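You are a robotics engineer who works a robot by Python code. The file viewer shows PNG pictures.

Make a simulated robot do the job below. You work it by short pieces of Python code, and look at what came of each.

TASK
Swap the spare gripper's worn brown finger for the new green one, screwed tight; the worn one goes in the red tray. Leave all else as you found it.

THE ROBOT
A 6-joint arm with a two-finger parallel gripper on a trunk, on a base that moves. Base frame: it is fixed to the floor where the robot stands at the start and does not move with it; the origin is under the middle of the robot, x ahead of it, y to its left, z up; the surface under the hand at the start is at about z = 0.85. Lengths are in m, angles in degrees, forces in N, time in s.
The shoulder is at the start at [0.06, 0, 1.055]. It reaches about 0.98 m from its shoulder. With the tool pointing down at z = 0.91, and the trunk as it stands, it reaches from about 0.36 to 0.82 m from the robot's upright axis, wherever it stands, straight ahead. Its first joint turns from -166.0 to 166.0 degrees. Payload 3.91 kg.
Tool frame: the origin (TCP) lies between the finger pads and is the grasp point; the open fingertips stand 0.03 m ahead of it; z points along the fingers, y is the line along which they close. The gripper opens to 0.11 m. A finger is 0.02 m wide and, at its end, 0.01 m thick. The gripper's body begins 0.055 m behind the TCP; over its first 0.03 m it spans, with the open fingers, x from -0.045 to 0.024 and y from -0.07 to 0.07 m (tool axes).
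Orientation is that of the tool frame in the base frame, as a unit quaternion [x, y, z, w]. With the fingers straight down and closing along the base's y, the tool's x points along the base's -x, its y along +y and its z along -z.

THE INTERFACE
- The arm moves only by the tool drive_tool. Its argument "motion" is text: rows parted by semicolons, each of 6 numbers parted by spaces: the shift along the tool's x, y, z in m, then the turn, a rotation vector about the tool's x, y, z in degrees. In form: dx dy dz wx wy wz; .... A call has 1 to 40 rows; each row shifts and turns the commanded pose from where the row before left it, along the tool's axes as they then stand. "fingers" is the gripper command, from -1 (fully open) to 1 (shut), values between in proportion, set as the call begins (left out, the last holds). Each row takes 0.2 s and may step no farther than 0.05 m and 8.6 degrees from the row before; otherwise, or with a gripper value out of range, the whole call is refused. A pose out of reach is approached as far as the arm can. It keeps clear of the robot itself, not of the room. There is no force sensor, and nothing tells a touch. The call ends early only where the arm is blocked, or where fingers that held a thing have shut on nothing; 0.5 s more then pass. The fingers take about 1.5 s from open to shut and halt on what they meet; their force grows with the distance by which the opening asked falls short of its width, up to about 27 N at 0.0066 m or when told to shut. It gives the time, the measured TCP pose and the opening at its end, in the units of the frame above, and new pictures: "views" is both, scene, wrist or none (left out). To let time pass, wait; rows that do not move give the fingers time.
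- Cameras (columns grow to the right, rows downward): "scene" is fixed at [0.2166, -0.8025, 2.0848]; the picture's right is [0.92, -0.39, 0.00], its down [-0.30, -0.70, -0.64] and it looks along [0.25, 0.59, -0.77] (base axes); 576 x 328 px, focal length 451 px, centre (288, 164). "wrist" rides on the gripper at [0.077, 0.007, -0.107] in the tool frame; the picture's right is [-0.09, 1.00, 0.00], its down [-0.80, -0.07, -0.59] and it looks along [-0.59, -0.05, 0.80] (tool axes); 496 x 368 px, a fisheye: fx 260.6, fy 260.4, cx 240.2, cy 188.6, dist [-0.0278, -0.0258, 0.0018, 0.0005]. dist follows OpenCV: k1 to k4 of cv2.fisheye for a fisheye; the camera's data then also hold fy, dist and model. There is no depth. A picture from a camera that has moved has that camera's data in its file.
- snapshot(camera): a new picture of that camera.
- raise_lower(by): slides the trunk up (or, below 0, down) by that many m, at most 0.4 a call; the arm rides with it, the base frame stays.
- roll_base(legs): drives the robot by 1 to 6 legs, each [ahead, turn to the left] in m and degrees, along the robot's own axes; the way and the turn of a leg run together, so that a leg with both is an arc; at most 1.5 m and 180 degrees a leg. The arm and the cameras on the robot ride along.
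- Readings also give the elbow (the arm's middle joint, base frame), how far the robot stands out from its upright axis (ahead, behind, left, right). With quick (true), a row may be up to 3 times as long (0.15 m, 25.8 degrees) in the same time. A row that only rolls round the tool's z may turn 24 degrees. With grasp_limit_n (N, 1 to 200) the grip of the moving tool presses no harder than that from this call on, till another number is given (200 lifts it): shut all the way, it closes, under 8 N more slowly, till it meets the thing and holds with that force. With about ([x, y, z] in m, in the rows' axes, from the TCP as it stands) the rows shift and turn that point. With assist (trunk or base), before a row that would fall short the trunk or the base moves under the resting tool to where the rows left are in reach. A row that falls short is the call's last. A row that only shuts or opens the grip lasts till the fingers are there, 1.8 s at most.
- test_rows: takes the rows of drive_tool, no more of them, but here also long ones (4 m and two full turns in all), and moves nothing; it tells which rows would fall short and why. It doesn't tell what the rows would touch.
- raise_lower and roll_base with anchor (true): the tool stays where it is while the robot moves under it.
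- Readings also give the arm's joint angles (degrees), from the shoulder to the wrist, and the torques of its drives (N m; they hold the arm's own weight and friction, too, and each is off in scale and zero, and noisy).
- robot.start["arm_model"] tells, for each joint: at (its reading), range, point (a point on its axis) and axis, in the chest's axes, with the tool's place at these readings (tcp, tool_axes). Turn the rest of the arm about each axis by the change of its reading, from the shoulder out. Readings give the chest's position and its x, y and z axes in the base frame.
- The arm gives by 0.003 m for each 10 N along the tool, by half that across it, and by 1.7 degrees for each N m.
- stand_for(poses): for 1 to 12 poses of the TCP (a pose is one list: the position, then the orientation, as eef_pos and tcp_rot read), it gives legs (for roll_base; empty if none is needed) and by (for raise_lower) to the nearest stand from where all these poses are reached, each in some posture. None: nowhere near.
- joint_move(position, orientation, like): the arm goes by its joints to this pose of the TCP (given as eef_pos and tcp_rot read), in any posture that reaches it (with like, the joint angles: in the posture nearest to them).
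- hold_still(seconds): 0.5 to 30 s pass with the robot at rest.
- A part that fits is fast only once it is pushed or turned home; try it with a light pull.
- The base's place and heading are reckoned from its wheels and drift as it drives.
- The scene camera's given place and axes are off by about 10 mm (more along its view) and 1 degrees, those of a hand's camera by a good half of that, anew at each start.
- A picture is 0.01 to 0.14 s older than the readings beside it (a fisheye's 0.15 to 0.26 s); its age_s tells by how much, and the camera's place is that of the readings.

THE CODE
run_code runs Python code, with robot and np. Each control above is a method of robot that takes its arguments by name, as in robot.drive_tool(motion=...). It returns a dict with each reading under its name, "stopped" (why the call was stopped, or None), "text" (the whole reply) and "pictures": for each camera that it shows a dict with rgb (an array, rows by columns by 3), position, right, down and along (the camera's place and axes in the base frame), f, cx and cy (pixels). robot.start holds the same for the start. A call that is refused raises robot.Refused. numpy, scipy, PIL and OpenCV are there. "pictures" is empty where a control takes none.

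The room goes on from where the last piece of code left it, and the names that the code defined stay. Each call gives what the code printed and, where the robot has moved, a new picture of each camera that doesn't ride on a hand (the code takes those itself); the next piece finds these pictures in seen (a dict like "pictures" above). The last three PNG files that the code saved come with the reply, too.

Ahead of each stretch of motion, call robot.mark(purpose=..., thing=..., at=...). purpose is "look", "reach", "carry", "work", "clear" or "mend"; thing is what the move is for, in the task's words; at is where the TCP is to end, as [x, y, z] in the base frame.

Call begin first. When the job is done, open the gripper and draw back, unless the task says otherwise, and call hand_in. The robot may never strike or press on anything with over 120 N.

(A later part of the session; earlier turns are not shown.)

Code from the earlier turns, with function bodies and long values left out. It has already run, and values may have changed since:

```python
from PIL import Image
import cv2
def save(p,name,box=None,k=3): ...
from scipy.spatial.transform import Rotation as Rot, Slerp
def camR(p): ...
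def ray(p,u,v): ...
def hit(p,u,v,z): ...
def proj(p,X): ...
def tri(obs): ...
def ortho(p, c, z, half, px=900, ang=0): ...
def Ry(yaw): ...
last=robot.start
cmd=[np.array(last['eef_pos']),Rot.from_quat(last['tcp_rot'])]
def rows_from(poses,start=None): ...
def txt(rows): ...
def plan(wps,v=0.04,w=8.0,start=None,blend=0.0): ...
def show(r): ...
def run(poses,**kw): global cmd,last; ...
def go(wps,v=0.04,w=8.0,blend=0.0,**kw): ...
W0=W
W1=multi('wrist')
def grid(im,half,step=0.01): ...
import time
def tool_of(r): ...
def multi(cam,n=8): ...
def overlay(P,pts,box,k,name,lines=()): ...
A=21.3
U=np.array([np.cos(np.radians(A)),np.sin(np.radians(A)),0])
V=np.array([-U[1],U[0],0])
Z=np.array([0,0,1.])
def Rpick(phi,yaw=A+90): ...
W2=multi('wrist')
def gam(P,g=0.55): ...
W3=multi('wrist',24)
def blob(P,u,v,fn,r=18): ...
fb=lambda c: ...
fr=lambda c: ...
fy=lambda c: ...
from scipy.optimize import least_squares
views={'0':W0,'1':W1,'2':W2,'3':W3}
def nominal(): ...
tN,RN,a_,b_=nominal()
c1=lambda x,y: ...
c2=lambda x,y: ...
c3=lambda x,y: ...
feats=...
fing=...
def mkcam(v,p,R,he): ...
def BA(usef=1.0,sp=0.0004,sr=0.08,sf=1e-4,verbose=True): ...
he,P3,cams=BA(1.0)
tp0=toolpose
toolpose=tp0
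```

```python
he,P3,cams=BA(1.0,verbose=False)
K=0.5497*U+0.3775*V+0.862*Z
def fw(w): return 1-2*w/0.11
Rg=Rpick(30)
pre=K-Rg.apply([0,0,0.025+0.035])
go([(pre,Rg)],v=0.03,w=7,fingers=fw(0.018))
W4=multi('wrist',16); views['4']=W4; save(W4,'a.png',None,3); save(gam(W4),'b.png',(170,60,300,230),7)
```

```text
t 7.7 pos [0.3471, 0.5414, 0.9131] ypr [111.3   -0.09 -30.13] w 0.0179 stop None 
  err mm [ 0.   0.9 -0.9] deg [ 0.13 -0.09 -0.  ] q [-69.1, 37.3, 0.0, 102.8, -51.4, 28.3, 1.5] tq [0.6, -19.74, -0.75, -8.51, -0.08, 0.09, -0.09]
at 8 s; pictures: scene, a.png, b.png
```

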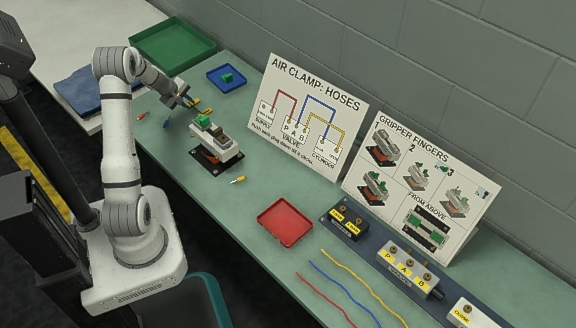

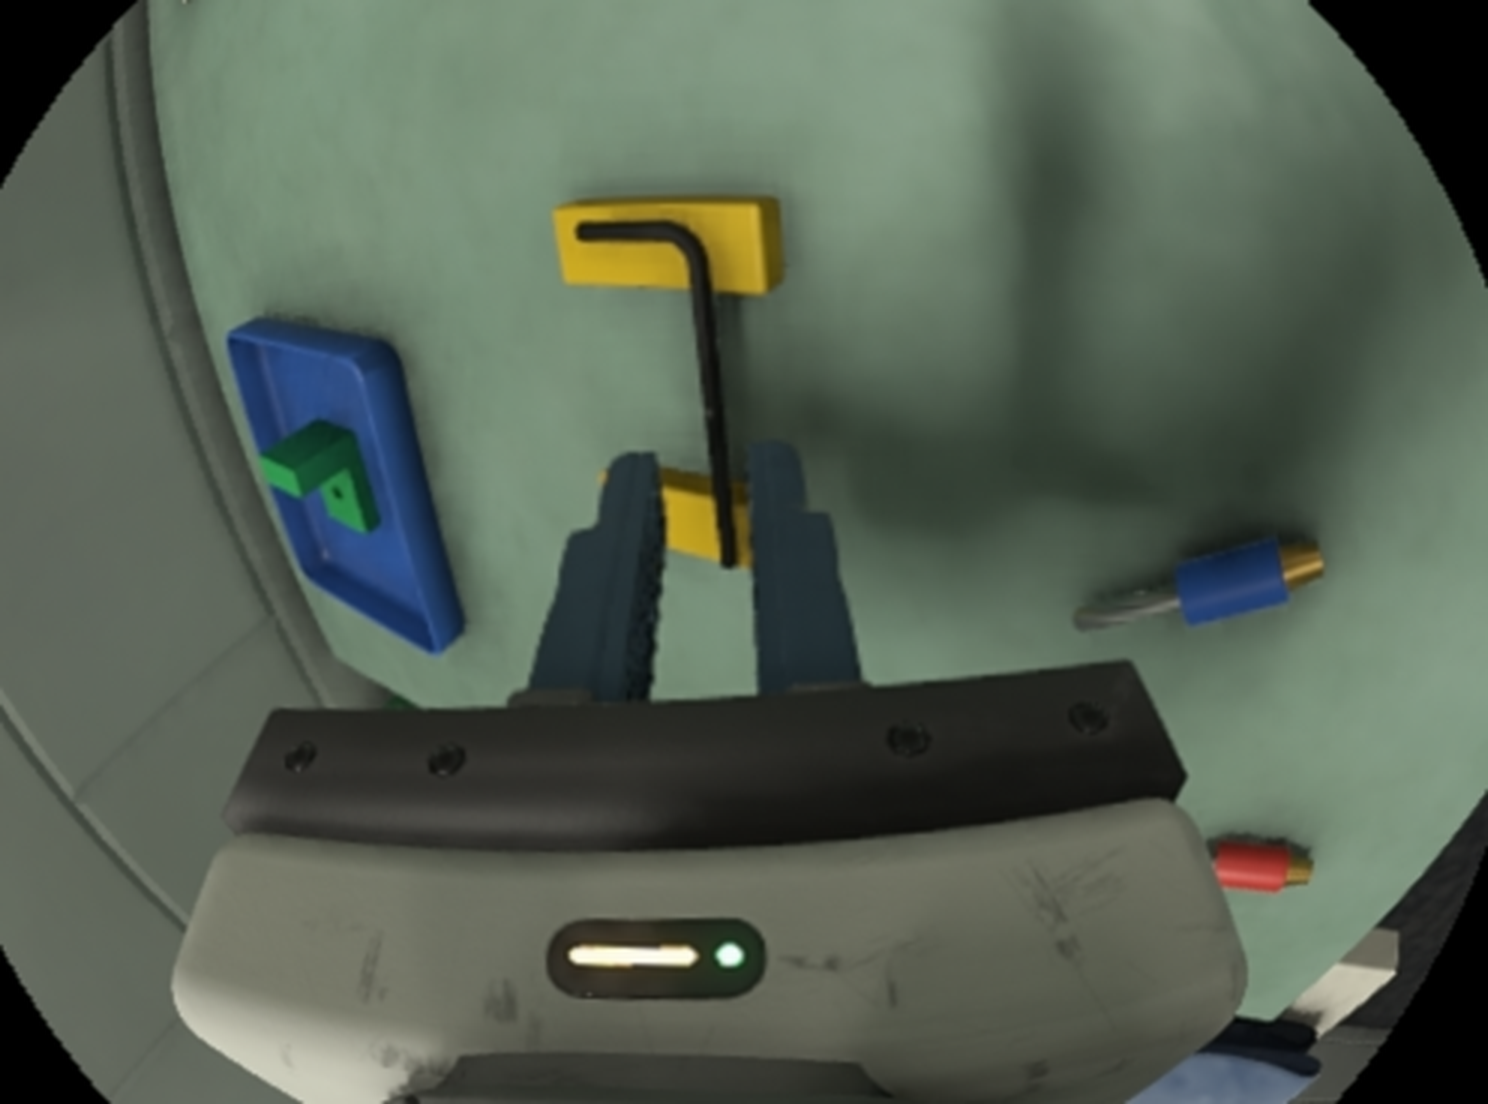

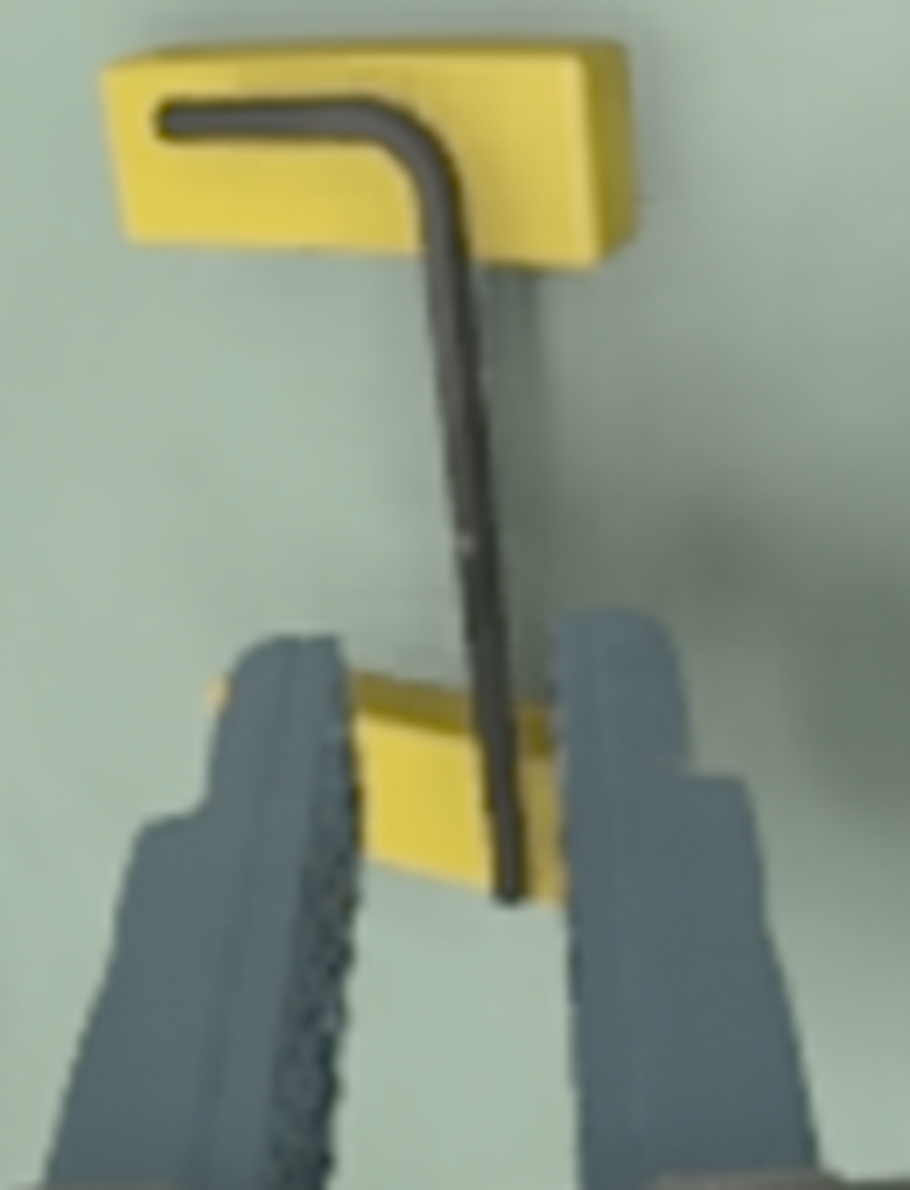

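```python
c4=lambda x,y:(170+x/7,60+y/7)
for n,uv in dict(r1a=c4(580,52),r1b=c4(598,270),r1c=c4(126,240),r1d=c4(102,70),mark=c4(466,541),ktip=c4(158,120),kend=c4(511,901),blue=blob(W4,1232/3,582/3,fb,32),red=blob(W4,1252/3,867/3,fr,22),ghole=(337/3,492/3)).items(): feats[n]['4']=uv
fing=fing[:6]+[((1,-.00895),c4(338,637)),((1,.00895),c4(556,615))]
he,P3,cams=BA(1.0,sp=0.0005)
for n in ('r1a','r1b','r1c','r1d','mark','ktip','kend','ghole','screw'): X=P3[n]; print(n,X,round(X@U,4),round(X@V,4))
from scipy.ndimage import gaussian_filter, binary_dilation
class Ob:
    def __init__(s,n,d,lab,vx): s.n=np.array(n,float); s.d=np.array(d,float); s.lab=lab; s.vx=np.array(vx,float)
    def tf(s,p,R):
        n=R.apply(s.n); return Ob(n,s.d+n@p,s.lab,R.apply(s.vx)+p)
def box(lo,hi,name):
    n=np.r_[np.eye(3),-np.eye(3)]; return Ob(n,np.r_[hi,-np.array(lo)],[name+str(i) for i in range(6)],[[x,y,z] for x in np.linspace(lo[0],hi[0],3) for y in np.linspace(lo[1],hi[1],3) for z in (lo[2],hi[2])])
def prism(r,z0,z1,N,name,ph=0,groups=None):
    a=np.radians(ph)+np.arange(N)*2*np.pi/N; g=groups or N
    n=np.r_[np.c_[np.cos(a),np.sin(a),0*a],[[0,0,1],[0,0,-1]]]
    return Ob(n,np.r_[np.full(N,r),z1,-z0],[name+str(i*g//N) for i in range(N)]+[name+'t',name+'b'],[[1.2*r*x,1.2*r*y,z] for x in(-1,1) for y in(-1,1) for z in np.linspace(z0,z1,4)])
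SS=5
uu,vv=np.meshgrid((np.arange(496*SS)+.5)/SS,(np.arange(368*SS)+.5)/SS)
rng=np.random.default_rng(0); uu=uu+rng.uniform(-.5,.5,uu.shape)/SS; vv=vv+rng.uniform(-.5,.5,uu.shape)/SS
xd=(uu-W0['cx'])/W0['f']; yd=(vv-W0['cy'])/W0['fy']; td=np.hypot(xd,yd); tt=np.linspace(0,1.45,20000); k_=W0['dist']
th=np.interp(td,tt*(1+k_[0]*tt**2+k_[1]*tt**4+k_[2]*tt**6+k_[3]*tt**8),tt)
RAYS=np.stack([xd*np.sin(th)/td,yd*np.sin(th)/td,np.cos(th)],-1).astype(np.float32)
LAB={'bg':0}
def render(cam,obs,roi):
    x0,y0,x1,y1=roi; D=RAYS[y0*SS:y1*SS,x0*SS:x1*SS]; M=camR(cam); o=np.array(cam['position'])
    L=np.zeros(D.shape[:2],np.int32); T=np.full(D.shape[:2],9,np.float32)
    for b in obs:
        uv=proj(cam,b.vx); a0=np.maximum(np.floor(uv.min(0)-2-[x0,y0]).astype(int),0)*SS; a1=np.maximum(np.ceil(uv.max(0)+2-[x0,y0]).astype(int),0)*SS
        sl=(slice(a0[1],a1[1]),slice(a0[0],a1[0])); d=D[sl]
        if d.size==0: continue
        den=d@(b.n@M).T.astype(np.float32); num=(b.d-b.n@o).astype(np.float32); t=num/np.where(den==0,1e-12,den)
        tin=np.where(den<0,t,-9); i=tin.argmax(-1); tin=tin.max(-1); tout=np.where(den>0,t,9).min(-1)
        m=(tin<tout)&(tin>0)&(tin<T[sl]); ids=np.array([LAB.setdefault(l,len(LAB)) for l in b.lab])
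        T[sl][m]=tin[m]; L[sl][m]=ids[i[m]]
    return L
def fracs(L):
    h,w=L.shape[0]//SS,L.shape[1]//SS
    return {i:cv2.resize((L==i).astype(np.float32),(w,h),interpolation=cv2.INTER_AREA) for i in np.nonzero(np.bincount(L.ravel()))[0]}
class Fit:
    def __init__(s,img,cam,obs,roi=None,band=3,excl=None,cell=14,sy=0.62,wc=0.6,only=None):
        if roi is None:
            uv=np.concatenate([proj(cam,b.vx) for b in obs if not b.lab[0].startswith('X')]); roi=(max(0,int(uv[:,0].min())-7),max(0,int(uv[:,1].min())-7),min(496,int(uv[:,0].max())+8),min(368,int(uv[:,1].max())+8))
        s.roi=roi; x0,y0,x1,y1=roi; s.rgb=np.asarray(img['rgb'])[y0:y1,x0:x1].astype(np.float32); s.sy=sy; s.wc=wc
        Y=s.rgb@np.array([.299,.587,.114]); s.I=np.stack([Y,(s.rgb[...,2]-Y)*.564,(s.rgb[...,0]-Y)*.713],-1)
        F=fracs(render(cam,obs,roi)); inv={v:k for k,v in LAB.items()}
        e=np.zeros(Y.shape,bool); ex=np.zeros(Y.shape,bool)
        for i,f in F.items():
            if inv[i].startswith('X'): ex|=f>0
            elif only is None or inv[i].startswith(only): g=cv2.GaussianBlur(f,(0,0),0.5); e|=(g>0.05)&(g<0.95)
        ex|=s.rgb.max(-1)<4
        s.m=binary_dilation(e,iterations=band)&~binary_dilation(ex,iterations=3)
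        yy,xx=np.mgrid[y0:y1,x0:x1]
        if excl is not None: s.m&=~excl(xx,yy)
        s.m[:2]=s.m[-2:]=False; s.m[:,:2]=s.m[:,-2:]=False
        cid=((xx-x0)//cell*1000+(yy-y0)//cell)[s.m]; s.cells=[np.nonzero(cid==c)[0] for c in np.unique(cid)]
        s.xy=np.c_[xx[s.m],yy[s.m]].astype(float)
    def res(s,cam,obs):
        s.L=render(cam,obs,s.roi); F=fracs(s.L); out=[]
        for sg,ch,wt in ((s.sy,[0],1),(1.25,[1,2],s.wc)):
            B=np.stack([cv2.GaussianBlur(f,(0,0),sg)[s.m] for f in F.values()],-1).astype(float); y=s.I[s.m][:,ch]; y=y-y.mean(0)
            c=np.linalg.solve(B.T@B+0.03*np.eye(B.shape[1]),B.T@y); r=y-B@c
            for ix in s.cells:
                b=B[ix]; r[ix]-=b@np.linalg.solve(b.T@b+1.0*np.eye(b.shape[1]),b.T@r[ix])
            out.append(wt*r.ravel())
        return np.concatenate(out)
    def pic(s,k=10,g=0.6):
        im=cv2.resize(255*(s.rgb/255)**g,None,fx=k,fy=k,interpolation=cv2.INTER_CUBIC).clip(0,255).astype(np.uint8)
        L=cv2.resize(s.L.astype(np.float32),(im.shape[1],im.shape[0]),interpolation=cv2.INTER_NEAREST)
        e=(L!=np.roll(L,1,0))|(L!=np.roll(L,1,1)); im[e]=(im[e]*0.4+np.array([255,0,255])*0.6); return im
def gn(f,x0,step,sig,it=8,noise=8.,v=False):
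    x0=np.array(x0,float); x=x0.copy(); step=np.broadcast_to(step,x.shape); sig=np.broadcast_to(sig,x.shape).astype(float)
    for k in range(it):
        r=f(x); w=1/np.sqrt(1+(r/8)**2)/noise
        J=np.stack([(f(x+np.eye(len(x))[i]*step[i])-f(x-np.eye(len(x))[i]*step[i]))/(2*step[i]) for i in range(len(x))],-1)*w[:,None]
        H=J.T@J+np.diag(sig**-2); dx=-np.linalg.solve(H,J.T@(r*w)+(x-x0)/sig**2); x=x+1.2*dx
        if v: print(k,r.std().round(3),x)
        if np.abs(dx/step).max()<0.05: break
    return x,np.sqrt(np.diag(np.linalg.inv(H))),f(x).std()
RB=Rot.from_euler('z',A,degrees=True); O3=np.zeros(3); I3=Rot.identity()
def keymodel(af=0.005,ls=0.0345,ll=0.0905,rb=0.009):
    # key frame: origin at the corner of the two axes, x along the short leg, y along the long leg
    segs=[([ls,0],[rb,0])]; a=np.linspace(0,np.pi/2,5); pts=[[rb-rb*np.sin(t),rb-rb*np.cos(t)] for t in a]
    segs+=list(zip(pts[:-1],pts[1:]))+[([0,rb],[0,ll])]; out=[]
    for i,(p,q) in enumerate(segs):
        p=np.r_[p,0]; q=np.r_[q,0]; l=np.linalg.norm(q-p); z=(q-p)/l; e=0.0005 if 0<i<5 else 0
        out.append(prism(af/2,-e,l+e,6,'k%d_'%(i//2)).tf(p,Rot.from_matrix(np.c_[Z,np.cross(z,Z),z])))
    return out
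def myfingers(w,tag='X'):
    o=[]
    for s in(-1,1):
        for t,z0,z1 in((.0105,-.0,.0302),(.014,-.06,.003)):
            ys=sorted([s*w/2,s*(w/2+t)]); o.append(box([-.01,ys[0],z0],[.01,ys[1],z1],tag+'f%d'%s))
    return o
def camtool(c):
    R=Rot.from_matrix(camR(c))*(Rot.from_rotvec(he[3:6])*RN).inv(); return np.array(c['position'])-R.apply(tN+he[:3]),R
def sceneK(x):
    x=np.array(x)*1e-3
    R=Rot.from_euler('z',x[3]*1e3,degrees=True); o=[b.tf(x[:3],R) for b in keymodel(x[4],x[5],x[6],x[7])]
    zt=-x[4]/2
    for v0 in (x[10],x[11]): o.append(box([x[8],v0,zt-x[13]],[x[9],v0+x[12],zt],'rest').tf(x[:3],R))
    return [b.tf(O3,RB) for b in o]
xk=[549.7,327.4,861,0,5,34.5,90.5,9,-14,46,-6,74,21,10]
wid={'1':.11,'2':.11,'3':.0378,'4':.0179}
t0=time.time()
for rep in range(2):
    fits={k:Fit(views[k],cams[k],sceneK(xk)+[b.tf(*camtool(cams[k])) for b in myfingers(wid[k])]) for k in '1234'}
    xk,sd,rm=gn(lambda x:np.concatenate([fits[k].res(cams[k],sceneK(x)) for k in fits]),xk,0.2,3,it=3); print(xk,sd,rm,time.time()-t0)
Image.fromarray(fits['4'].pic(8)).save('a.png'); Image.fromarray(fits['3'].pic(8)).save('b.png'); Image.fromarray(fits['1'].pic(10)).save('c.png')
```

```text
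0 rms 0.13 []
1 rms 0.2 []
2 rms 0.23 []
3 rms 0.18 []
4 rms 0.14 []
fingers [[-1.1, 0.2], [0.0, -1.3], [0.1, 0.1], [-0.0, 0.6], [0.5, -0.2], [0.9, 0.3], [0.9, -0.4], [-1.6, 0.4]]
he mm [ 7.5866  5.2343 -6.4233] +- [0.5167 0.3403 0.7887] deg [ 0.2572 -0.0882  0.3414] [0.0822 0.1529 0.1068] f -3.140668025036875e-06 fg [-0.4073  0.1926] cost 48.03956233413632
[[-0.02 -0.01  0.08 -0.    0.    0.04]
 [-0.21 -0.22 -0.34 -0.07  0.01  0.13]
 [-0.32  0.27  0.2   0.07 -0.01 -0.  ]
 [ 0.61  0.59 -0.25 -0.01 -0.05 -0.03]
 [ 0.   -0.64  0.3   0.01  0.09 -0.08]]
r1a [0.3824 0.4946 0.8556] 0.5359 0.3219
r1b [0.3744 0.515  0.8559] 0.5359 0.3438
r1c [0.4298 0.5358 0.8573] 0.5951 0.343
r1d [0.4377 0.5167 0.8559] 0.5955 0.3224
mark [0.3776 0.5478 0.8619] 0.5508 0.3733
ktip [0.4249 0.5172 0.8611] 0.5838 0.3275
kend [0.3597 0.5911 0.8624] 0.5499 0.4201
ghole [0.5444 0.6825 0.8632] 0.7552 0.4382
screw [0.4073 0.2334 0.9856] 0.4643 0.0695
[550.1802 327.9093 860.2814  -0.0746   4.956   33.0988  92.1698   8.3532
 -14.9176  44.3131  -6.1539  73.7525  21.1634  10.4819] [0.0244 0.0197 0.0333 0.0166 0.0172 0.045  0.0713 0.0683 0.031  0.0486
 0.0238 0.0294 0.0266 0.0856] 4.201514211132971 12.021053075790405
[550.4591 328.1187 859.8366  -0.1107   4.9307  33.0918  92.5379   7.9842
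 -15.2207  44.316   -6.2411  73.7962  21.1857  10.6581] [0.0244 0.02   0.0323 0.0164 0.0169 0.0419 0.0719 0.0626 0.028  0.0492
 0.0235 0.0293 0.0257 0.0888] 3.9267859150662145 24.07513189315796
at 8 s; pictures: a.png, b.png, c.png
```

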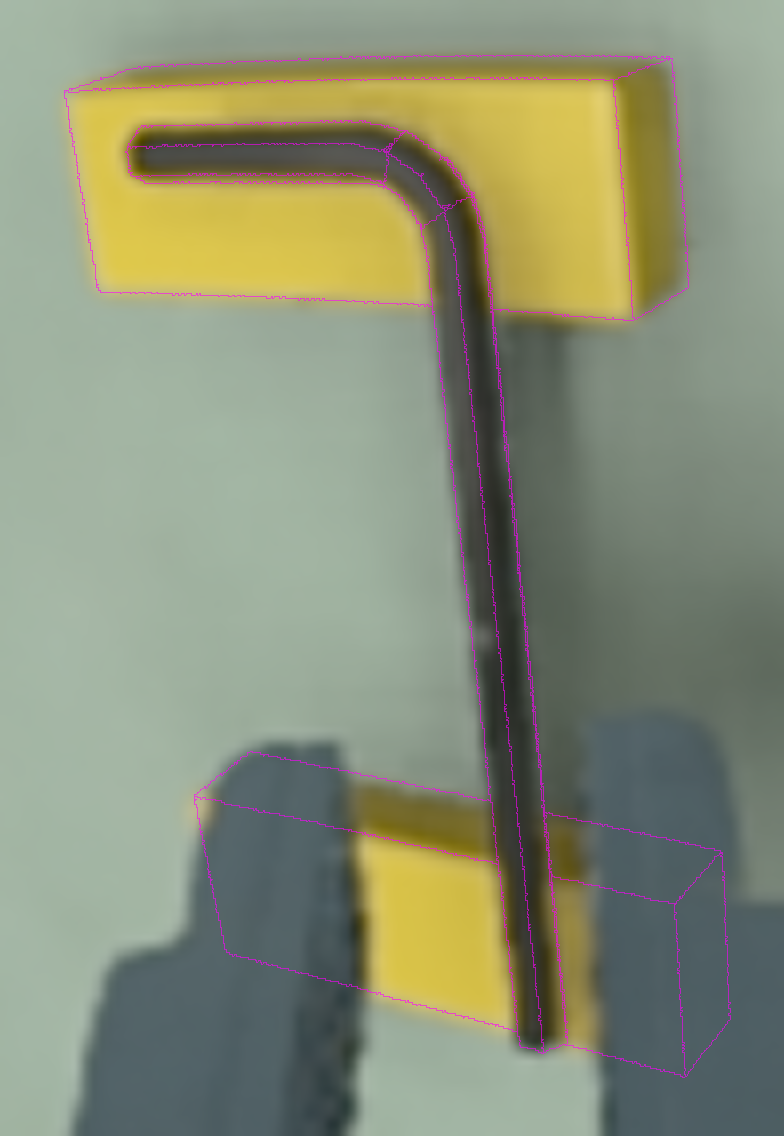

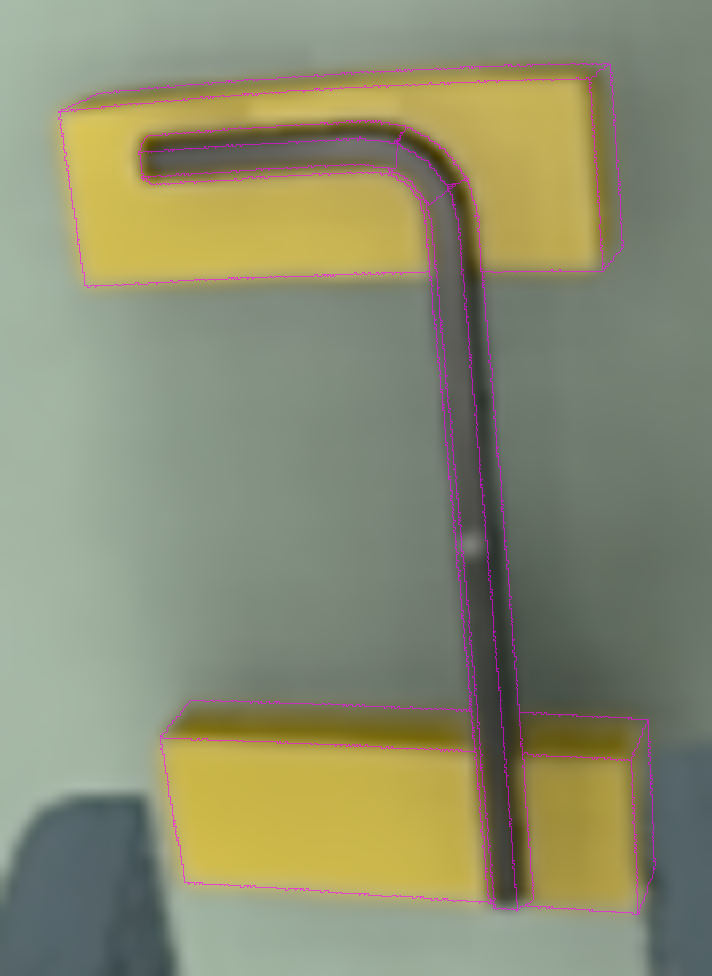

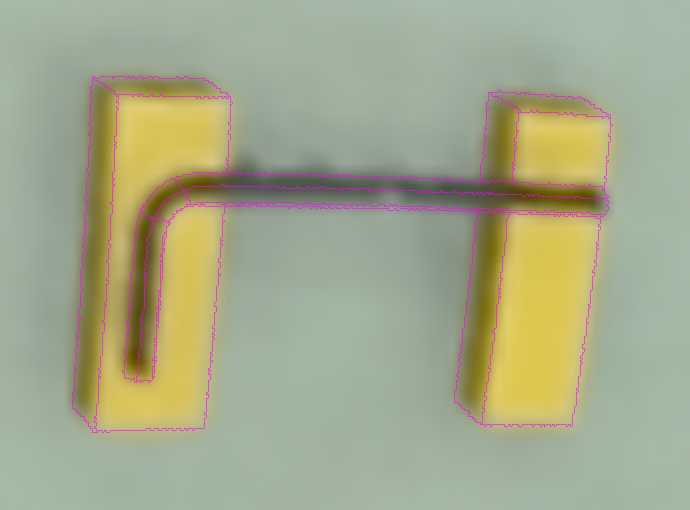

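```python
AM=robot.start['arm_model']
def fk(q,chest=None):
    R=I3; t=np.zeros(3); pts=[]
    for i in range(7):
        p=np.array(AM['point'][i]); pts.append(R.apply(p)+t)
        Q=Rot.from_rotvec(np.array(AM['axis'][i])*np.radians(q[i]-AM['at'][i])); t=R.apply(p-Q.apply(p))+t; R=R*Q
    c=np.array(last['chest position']) if chest is None else chest
    return R.apply(AM['tcp'])+t+c,R*Rot.from_matrix(np.array(AM['tool_axes']).T),np.array(pts)+c
def ik(p,R,q0,chest=None):
    def f(x):
        a,B,_=fk(np.insert(x,2,0),chest); return np.r_[a-p,0.3*(B*R.inv()).as_rotvec()]
    s=least_squares(f,np.delete(q0,2)); return np.insert(s.x,2,0),np.abs(s.fun).max()
def uvz(u,v,z): return u*U+v*V+z*Z
def touv(X): return RB.inv().apply(X)
Kc=uvz(0.5505,0.3281,0.8597)
Pg=Kc+V*0.050-Rg.apply([0,0,0.0245])
keyT=(Rg.inv().apply(Kc-Pg),Rg.inv()*RB); print(keyT[0],keyT[1].as_matrix())
LS=0.0331
def Rkey(beta):
    y=np.array([np.cos(np.radians(A+beta)),np.sin(np.radians(A+beta)),0]); return Rot.from_matrix(np.c_[-Z,y,np.cross(-Z,y)])
def keypose(tip,beta):
    R=Rkey(beta)*keyT[1].inv(); return np.array(tip)+Z*LS-R.apply(keyT[0]),R
SC=P3['screw'].copy()
q=np.array([-10,20,0,110,70,60,0.])
for b in range(-90,91,15):
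    p,R=keypose(SC,b); qq,e=ik(p,R,q); print(b,p,qq.round(0),round(e,5),touv(fk(qq)[2][5]))
```

```text
[ 0.05   -0.      0.0245] [[-0.    -1.    -0.   ]
 [-0.866  0.    -0.5  ]
 [ 0.5    0.    -0.866]]
-90 [0.4057 0.1791 1.0309] [-32.  -1.   0. 157. 196.  37. -98.] 0.0 [0.2655 0.0195 1.1334]
-75 [0.4198 0.1806 1.0309] [-19.   1.   0. 155. 155.  37. -78.] 0.0 [ 0.2852 -0.0302  1.1334]
-60 [0.4331 0.1856 1.0309] [-10.   5.   0. 149. 123.  43. -65.] 0.0 [ 0.3172 -0.0732  1.1334]
-45 [0.4446 0.1939 1.0309] [ -6.  10.   0. 142. 101.  50. -58.] 0.0 [ 0.3591 -0.1064  1.1334]
-30 [0.4535 0.2049 1.0309] [ -5.  16.   0. 133.  84.  58. -53.] 0.0 [ 0.4082 -0.1276  1.1334]
-15 [0.4593 0.2178 1.0309] [ -6.  21.   0. 124.  71.  66. -51.] 0.0 [ 0.4612 -0.1354  1.1334]
0 [0.4616 0.2318 1.0309] [ -8.  26.   0. 115.  61.  75. -51.] 0.0 [ 0.5143 -0.1292  1.1334]
15 [0.4602 0.2459 1.0309] [-12.  31.   0. 106.  52.  83. -52.] 0.0 [ 0.564  -0.1095  1.1334]
30 [0.4551 0.2592 1.0309] [-16.  35.   0.  99.  45.  91. -54.] 0.0 [ 0.607  -0.0776  1.1334]
45 [0.4468 0.2707 1.0309] [-20.  39.   0.  92.  37.  99. -58.] 0.0 [ 0.6402 -0.0357  1.1334]
60 [0.4359 0.2796 1.0309] [-25.  41.   0.  87.  30. 105. -63.] 0.0 [0.6614 0.0135 1.1334]
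75 [0.4229 0.2855 1.0309] [-29.  43.   0.  83.  21. 110. -70.] 0.0 [0.6692 0.0664 1.1334]
90 [0.4089 0.2877 1.0309] [-34.  43.   0.  83.  12. 113. -79.] 0.0 [0.6631 0.1195 1.1334]
at 8 s; pictures: none, as the robot has not moved
```

```python
def cam_of(v):
    p,R=toolpose(v); p2,R2=v['tool']; return mkcam(v,(p+p2)/2+np.array([0.0003,0,0]),Rot.concatenate([R,R2]).mean(),he)
robot.mark(purpose='reach',thing='hex key',at=Pg.tolist())
go([(Pg+[-0.0006,0,0.0002],Rg)],v=0.012,fingers=fw(0.013))
W5=multi('wrist',12); c=cam_of(W5); pt,Rt=camtool(c)
def shifted(c,d):
    c=dict(c); c['position']=c['position']+np.array(d)*1e-3; return c
F=Fit(W5,c,sceneK(xk)+[b.tf(pt,Rt) for b in myfingers(0.013)])
d,sd,rm=gn(lambda d:F.res(shifted(c,d),sceneK(xk)),[0,0,0],0.2,2); print(d,sd,rm)
print('key grip point in tool',Rt.inv().apply(Kc+V*0.05-pt-d*1e-3))
save(gam(W5),'a.png',(160,60,310,240),7)
```

```text
t 9.0 pos [0.3641, 0.547, 0.8854] ypr [111.3   -0.09 -30.13] w 0.013 stop None 
  err mm [ 0.6 -0.8  4.3] deg [ 0.13 -0.09 -0.  ] q [-67.8, 41.6, 0.0, 100.4, -54.3, 26.4, 3.6] tq [2.78, -16.51, -0.86, -6.98, -0.1, 0.21, -0.12]
[-0.957   0.6396 -0.1252] [0.0243 0.0258 0.0433] 4.03862444306404
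key grip point in tool [0.0003 0.001  0.0282]
at 9 s; pictures: scene, a.png
```

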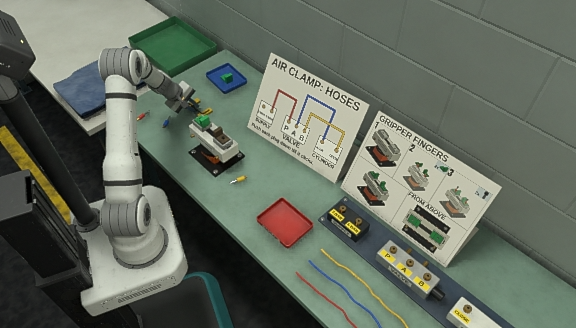

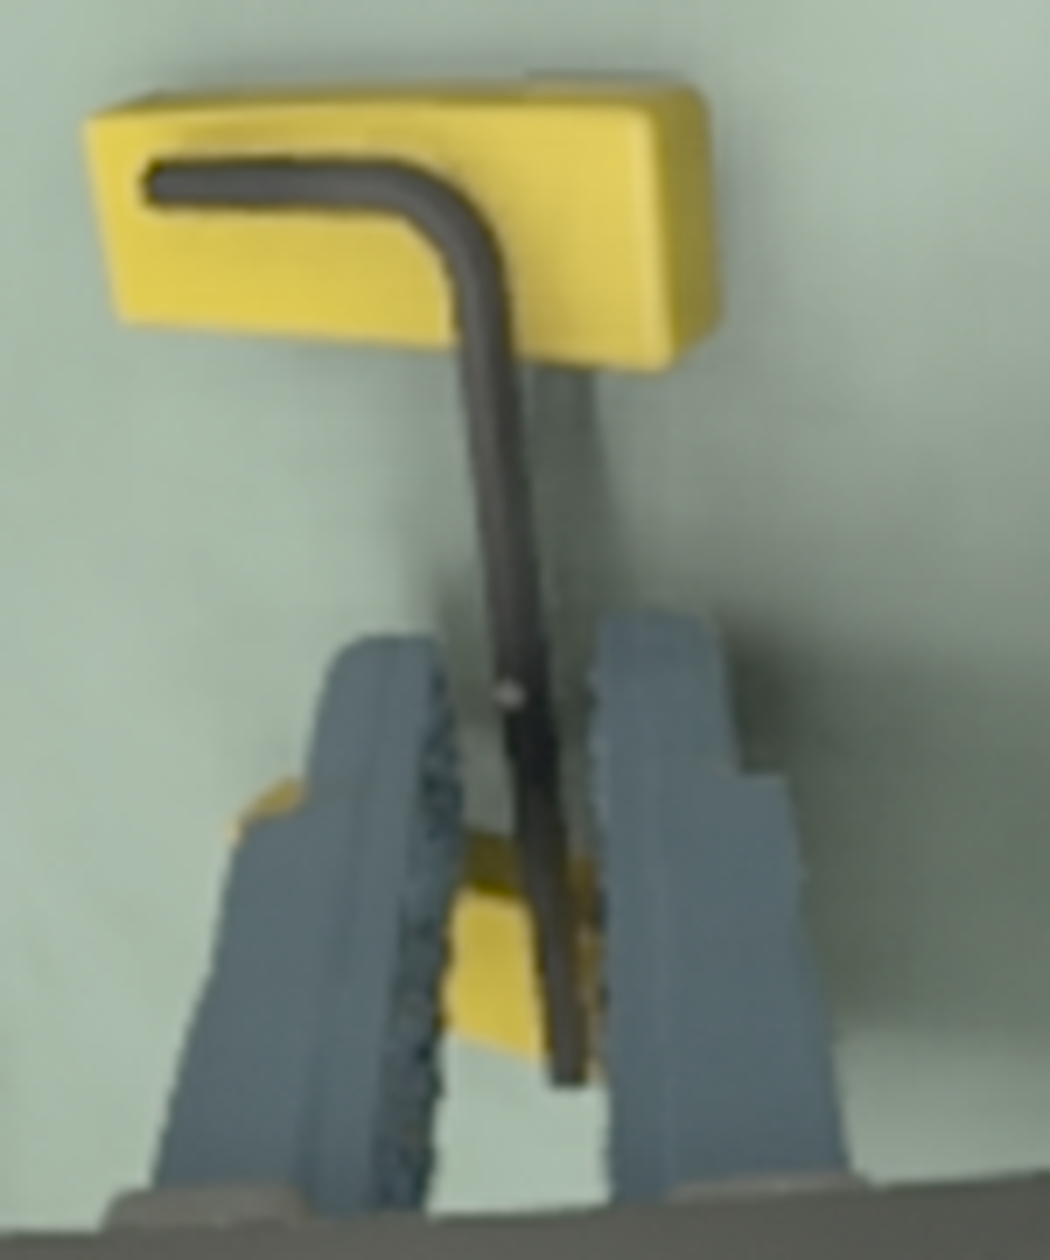

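```python
views['5']=W5
c5=lambda x,y:(160+x/7,60+y/7)
for n,uv in dict(r1a=c5(650,103),r1b=c5(668,375),r1c=c5(115,320),r1d=c5(83,122),mark=c5(510,692),ktip=c5(142,183),kend=c5(568,1082)).items(): feats[n]['5']=uv
# fit the visible pads in the tool frame from all openings
def vf(w,x):
    o=[]
    for s in(-1,1):
        ys=sorted([s*(w/2+x[3]*1e-3),s*(w/2+x[5]*1e-3)]); o.append(box([-x[4]*1e-3,ys[0],-0.05],[x[4]*1e-3,ys[1],0.03],'f%d'%s))
    return o
def hc(x): return mkcam(W0,O3,I3,np.r_[np.array(x[:3])*1e-3,he[3:]])
xf=np.r_[he[:3]*1e3,0.7,9.7,10.3]
wid.update({'0':.1102,'1':.1102,'2':.1102,'5':.013})
def exf(k):
    def f(xx,yy):
        c=hc(xf); keep=np.zeros(xx.shape,bool)
        for s in(-1,1):
            y0=s*(wid[k]/2+.0007); P=np.r_[np.linspace([.0097,y0+s*.003,.03],[.0097,y0,.03],8),np.linspace([.0097,y0,.03],[-.0097,y0,.03],30),np.linspace([-.0097,y0,.03],[-.0097,y0,-.012],50)]
            for u,v in proj(c,P): keep|=np.hypot(xx+.5-u,yy+.5-v)<4
        return ~keep
    return f
ff={k:Fit(views[k],hc(xf),vf(wid[k],xf),excl=exf(k),cell=10) for k in '012345'}
xf,sd,rm=gn(lambda x:np.concatenate([ff[k].res(hc(x),vf(wid[k],x)) for k in ff]),xf,0.2,[3,3,3,2,1,.01],it=8); print(xf,sd,rm)
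Image.fromarray(ff['2'].pic(5)).save('a.png');Image.fromarray(ff['3'].pic(8)).save('b.png')
```

```text
[ 8.7053  5.189  -9.1011  0.5934  9.5931 10.3   ] [0.0224 0.0061 0.043  0.0112 0.0144 0.01  ] 5.470816817027615
at 9 s; pictures: a.png, b.png
```

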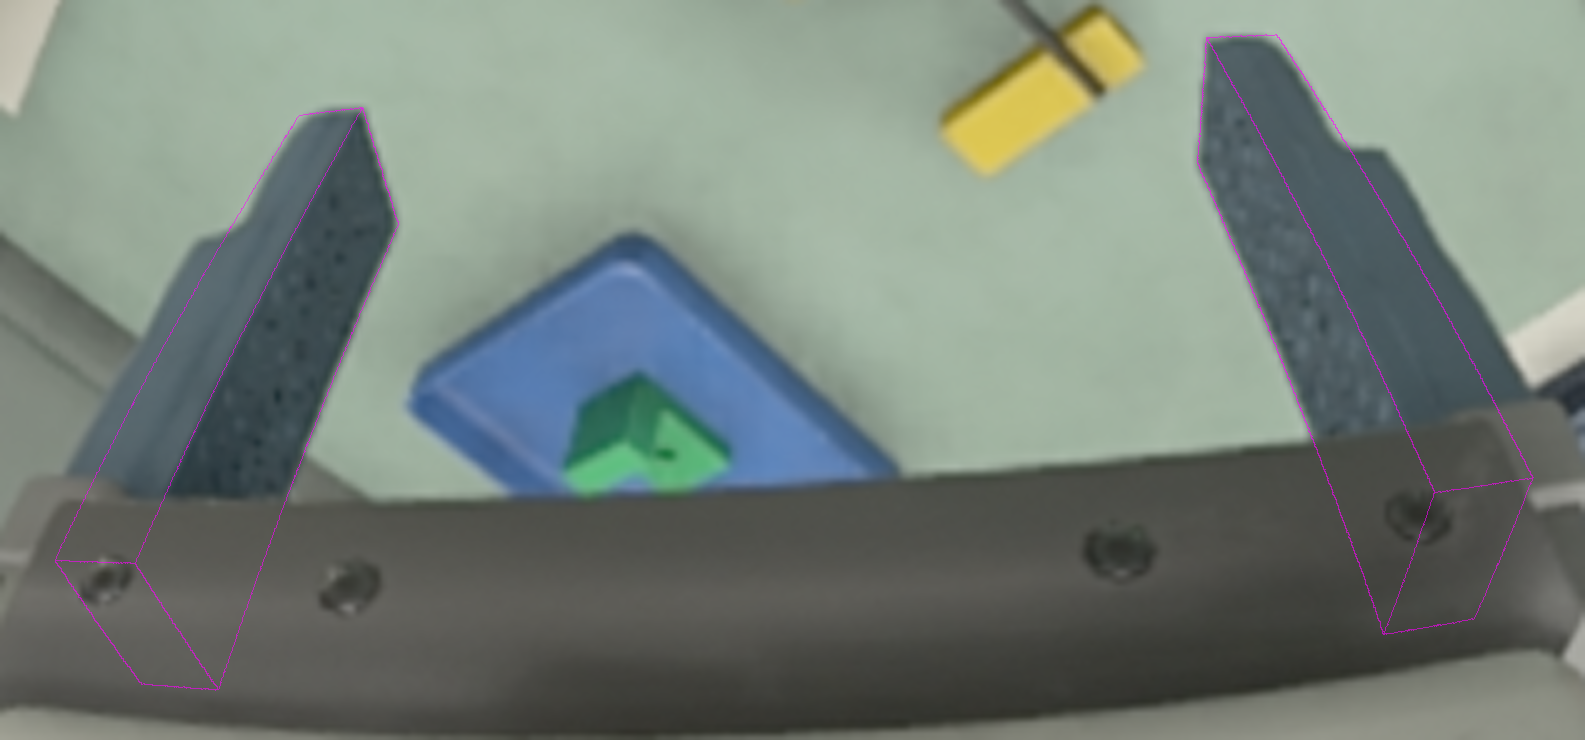

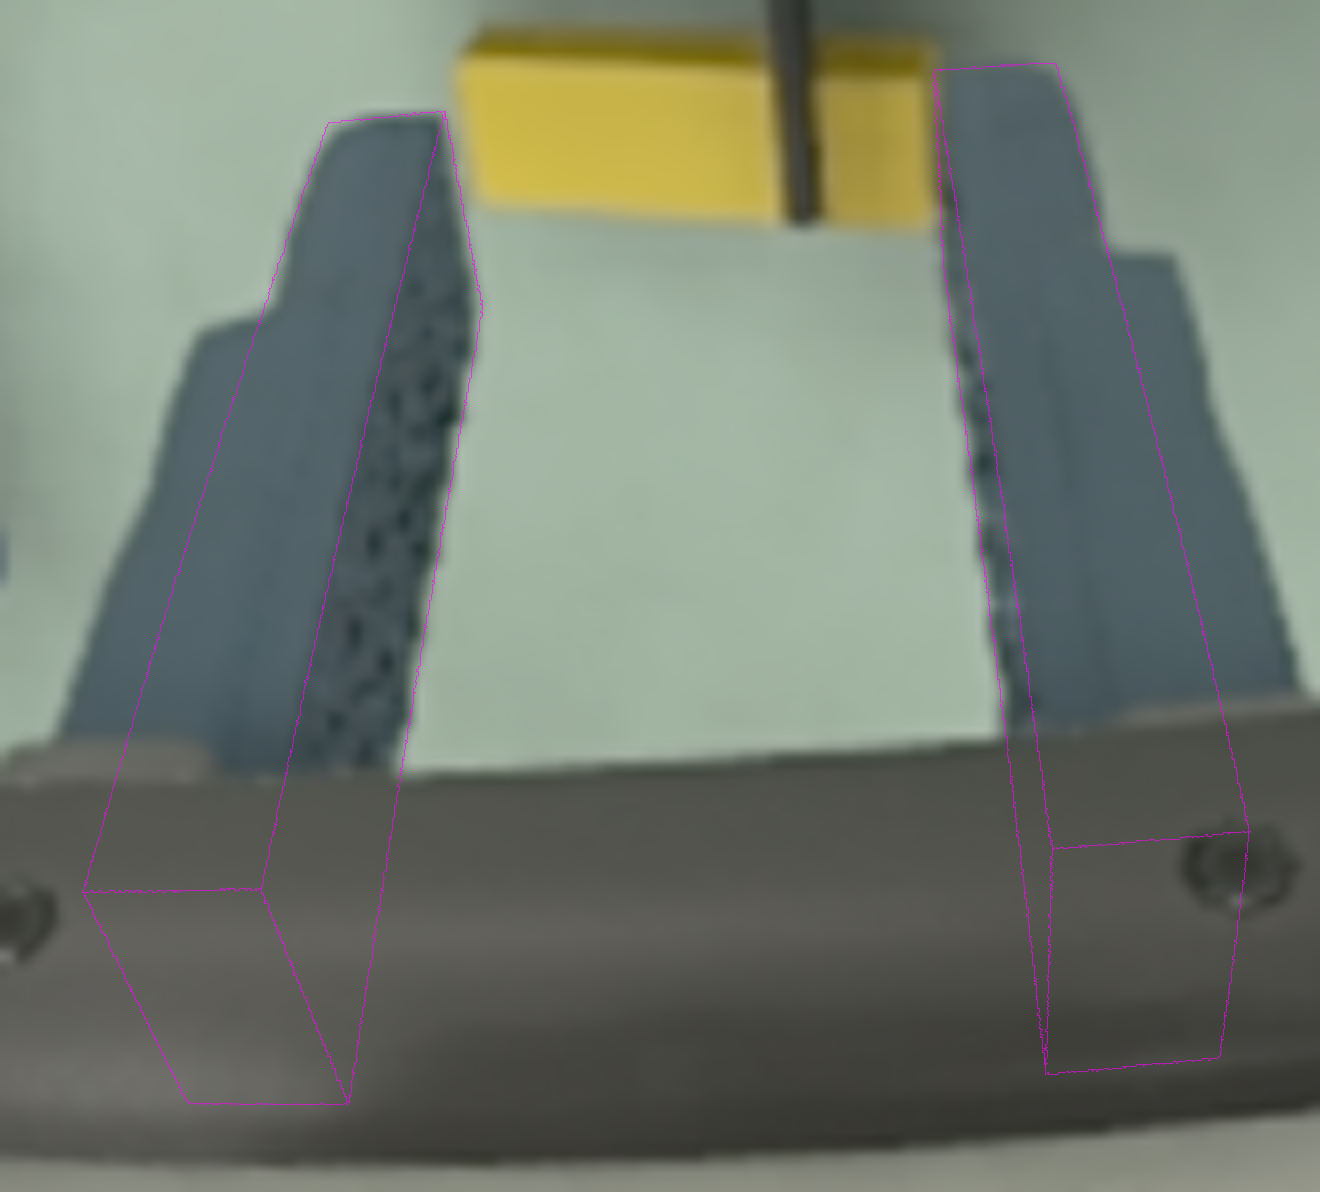

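```python
c_=hc(xf)
fing=[((s,y),tuple(proj(c_,[s*0.01,y,0.03]))) for s in(-1,1) for y in(-.055,0,.055)]
he,P3,cams=BA(3.0,sp=0.0005)
xk[2]+=2.5; xk[0]-=1
for rep in range(2):
    fits={k:Fit(views[k],cams[k],sceneK(xk)+[b.tf(*camtool(cams[k])) for b in myfingers(wid[k])]) for k in '12345'}
    xk,sd,rm=gn(lambda x:np.concatenate([fits[k].res(cams[k],sceneK(x)) for k in fits]),xk,0.2,3,it=3); print(xk,rm)
Kc=uvz(*xk[:3]*1e-3); pt,Rt=camtool(cams['5']); print('key grip point in tool',Rt.inv().apply(Kc+V*0.05-pt),pt,cmd[0])
print(P3['screw'],touv(P3['screw']),P3['ghole'],P3['cardc'])
```

```text
0 rms 0.13 []
1 rms 0.2 []
2 rms 0.25 [('mark', array([0.8, 0.4]))]
3 rms 0.19 [('ghole', array([ 0. , -0.7]))]
4 rms 0.15 []
5 rms 0.16 []
fingers [[0.0, -0.0], [-0.0, -0.0], [0.0, 0.0], [-0.0, -0.0], [-0.0, 0.0], [0.0, 0.0]]
he mm [ 8.6944  5.3893 -8.7176] +- [0.3439 0.2755 0.6763] deg [ 0.3201 -0.0976  0.3669] [0.076  0.1251 0.065 ] f -2.5548790221180813e-06 fg [-0.0026  0.3086] cost 41.64059126972283
[[ 0.03 -0.    0.18  0.01 -0.01  0.04]
 [ 0.02 -0.61 -0.47 -0.11 -0.02  0.1 ]
 [-0.37  0.1   0.06  0.05 -0.   -0.01]
 [ 0.36  0.42 -0.5  -0.02 -0.04 -0.03]
 [ 0.25 -0.58  0.23  0.    0.08 -0.1 ]
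 [-0.29  0.65  0.44  0.02  0.    0.01]]
[549.498  327.7247 861.9507  -0.1932   5.0557  33.0894  91.733    7.8941
 -15.396   44.2464  -6.3353  73.1933  20.6352   9.1861] 5.341068566211217
[549.6499 327.3103 861.5413  -0.2126   5.0674  33.057   92.5089   7.6585
 -15.3174  44.3173  -6.4597  73.7021  21.238   10.1465] 3.8832160202245123
key grip point in tool [0.001  0.0007 0.0261] [0.3631 0.5475 0.8845] [0.3635 0.5478 0.8811]
[0.4065 0.2326 0.9884] [0.4632 0.069  0.9884] [0.544  0.6809 0.8655] [0.5338 0.3789 0.8524]
at 9 s; pictures: none, as the robot has not moved
```

```python
Pg=cmd[0]+[0,0,0.0017]
run([(Pg,Rg)]*3,fingers=1)
W6=multi('wrist',12)
KM=lambda:keymodel(0.005,0.0331,0.0925,0.0077)
CT=mkcam(W0,O3,I3,he)
def keyT_of(x,base): return base[0]+np.array(x[:3])*1e-3,Rot.from_rotvec(np.radians(x[3:6]))*base[1]
def fitkey(Wx,base,sig=(2,1,1.5,5,2,1),extra=(),w=0.005,reps=2):
    x=np.zeros(6)
    for rep in range(reps):
        ob=lambda x:[b.tf(*keyT_of(x,base)) for b in KM()]+list(extra)
        uv=np.concatenate([proj(CT,b.tf(*keyT_of(x,base)).vx) for b in KM()]); roi=(max(0,int(uv[:,0].min())-7),max(0,int(uv[:,1].min())-7),int(uv[:,0].max())+8,min(228,int(uv[:,1].max())+8))
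        F=Fit(Wx,CT,ob(x)+myfingers(w),roi=roi,only='k',cell=10)
        x,sd,rm=gn(lambda x:F.res(CT,ob(x)),x,[.2,.2,.2,.4,.3,.3],sig,it=5)
    print('key fit',x,sd,rm); return keyT_of(x,base),F
pt,Rt=camtool(cam_of(W6))
def totool(obs,pt,Rt): return [b.tf(-Rt.inv().apply(pt),Rt.inv()) for b in obs]
kT,F=fitkey(W6,(np.array([0.051,0,0.0246]),keyT[1]),extra=totool(sceneK(xk)[-2:],pt,Rt)); print(kT[0])
Image.fromarray(F.pic(8)).save('a.png')
```

```text
t 9.9 pos [0.3642, 0.5491, 0.8829] ypr [111.3   -0.09 -30.13] w 0.0045 stop None 
  err mm [0.7 1.3 0.1] deg [ 0.13 -0.09 -0.  ] q [-67.7, 41.6, 0.0, 100.4, -54.4, 26.4, 3.7] tq [0.88, -18.71, -0.7, -7.82, -0.19, 0.0, -0.06]
key fit [ 0.1343  0.9602 -0.8179  0.2101 -0.1827  0.3605] [0.0446 0.0321 0.1304 0.1221 0.1552 0.0909] 2.554573627834752
[0.0511 0.001  0.0238]
at 10 s; pictures: scene, a.png
```

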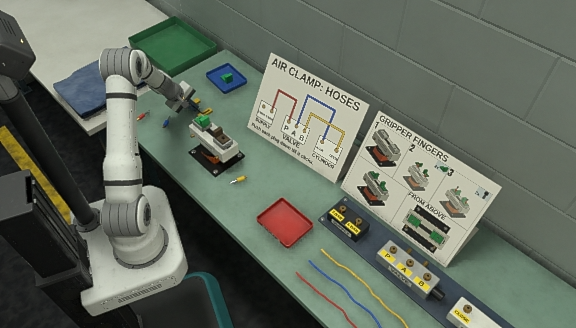

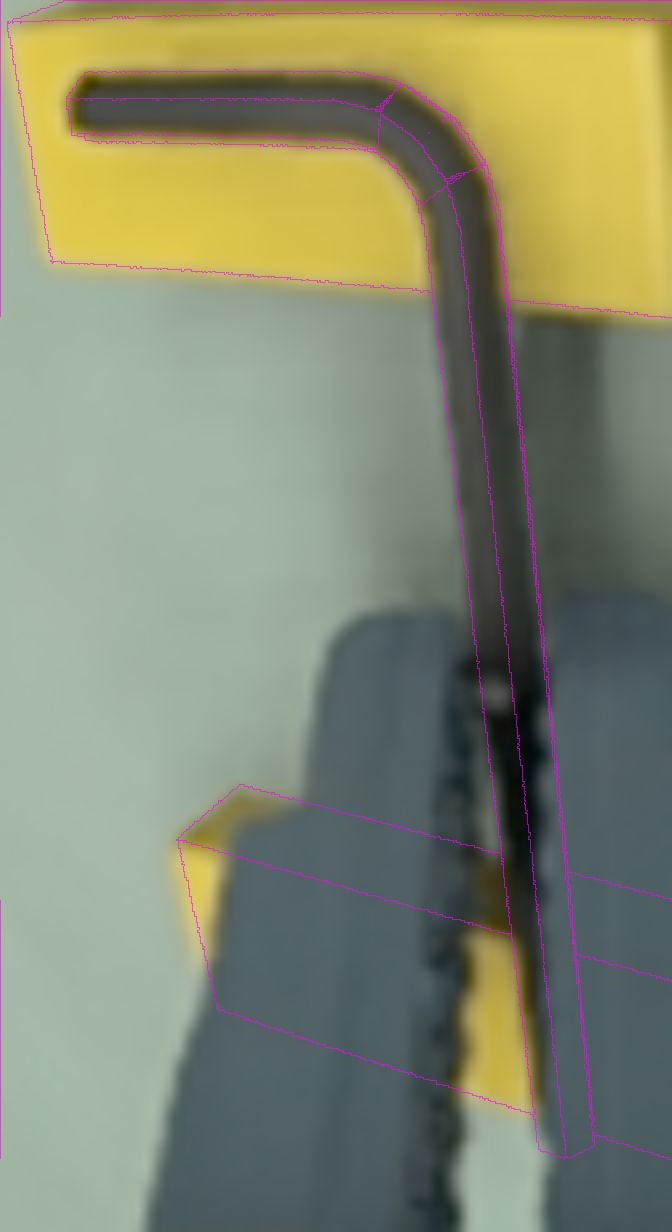

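```python
keyT0=keyT; keyT=(kT[0],keyT0[1])
p1,R1=keypose(P3['screw']+Z*0.035,-15)
Rm=Slerp([0,1],Rot.concatenate([Ry(60),R1]))(0.55); pm=uvz(0.515,0.075,1.10)
wps=[(Pg+Z*0.04,Rg),(uvz(0.53,0.30,1.07),Ry(75)),(pm,Rm)]
ps=plan(wps,v=0.04,w=8.0,blend=0.7)
print(robot.test_rows(motion=txt(rows_from(ps+plan([(p1,R1)],start=ps[-1]))))['text'])
q=np.array(last['joint angles'])
for p,R in ps: q,e=ik(p,R,q); print(touv(p),q.round(0))
robot.mark(purpose='carry',thing='hex key',at=keypose(P3['screw'],-15)[0].tolist())
run(ps); W7=multi('wrist',16)
go([(p1,R1)]); W8=multi('wrist',16)
save(W7,'a.png',None,3); save(W8,'b.png',None,3)
```

```text
every row is in reach
[0.5377 0.3783 0.9022] [-68.  40.   0. 100. -51.  28.   0.]
[0.537  0.3718 0.9337] [-67.  37.   0.  99. -41.  31.  -8.]
[0.5358 0.3592 0.9587] [-65.  34.   0.  97. -29.  36. -15.]
[0.5345 0.3462 0.9831] [-63.  32.   0.  95. -20.  42. -19.]
[0.5333 0.3333 1.0075] [-61.  31.   0.  93. -13.  49. -21.]
[0.532  0.3203 1.0319] [-59.  29.   0.  90.  -7.  55. -21.]
[0.5307 0.3069 1.056 ] [-57.  28.   0.  88.  -3.  62. -20.]
[0.529  0.2849 1.071 ] [-53.  26.   0.  89.   2.  64. -20.]
[0.5269 0.2533 1.0762] [-49.  23.   0.  93.   8.  62. -21.]
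[0.5247 0.2209 1.0805] [-44.  20.   0.  97.  14.  61. -23.]
[0.5226 0.1885 1.0849] [-39.  18.   0. 101.  20.  60. -25.]
[0.5204 0.1561 1.0892] [-33.  16.   0. 104.  25.  60. -28.]
[0.5182 0.1236 1.0935] [-28.  14.   0. 107.  31.  61. -30.]
[0.5161 0.0912 1.0978] [-22.  13.   0. 109.  36.  62. -32.]
[0.515 0.075 1.1  ] [-19.  13.   0. 110.  38.  63. -33.]
t 13.2 pos [0.4533, 0.2561, 1.1004] ypr [29.97 -7.32 32.92] w 0.0044 stop None 
  err mm [ 0.7 -0.9  0.4] deg [-0.14 -0.17 -0.38] q [-19.1, 12.4, 0.0, 110.0, 38.3, 63.4, -32.6] tq [-0.11, -13.16, -1.03, -9.54, 0.55, 0.15, 0.0]
t 14.9 pos [0.4612, 0.2164, 1.0684] ypr [ 6.1  -0.2  59.69] w 0.0044 stop None 
  err mm [ 1.6 -0.8  0.9] deg [-0.28 -0.23 -0.2 ] q [-5.6, 16.8, 0.0, 122.7, 69.0, 67.7, -45.7] tq [0.96, -13.16, -0.87, -7.65, 0.72, 0.68, 0.0]
at 15 s; pictures: scene, a.png, b.png
```

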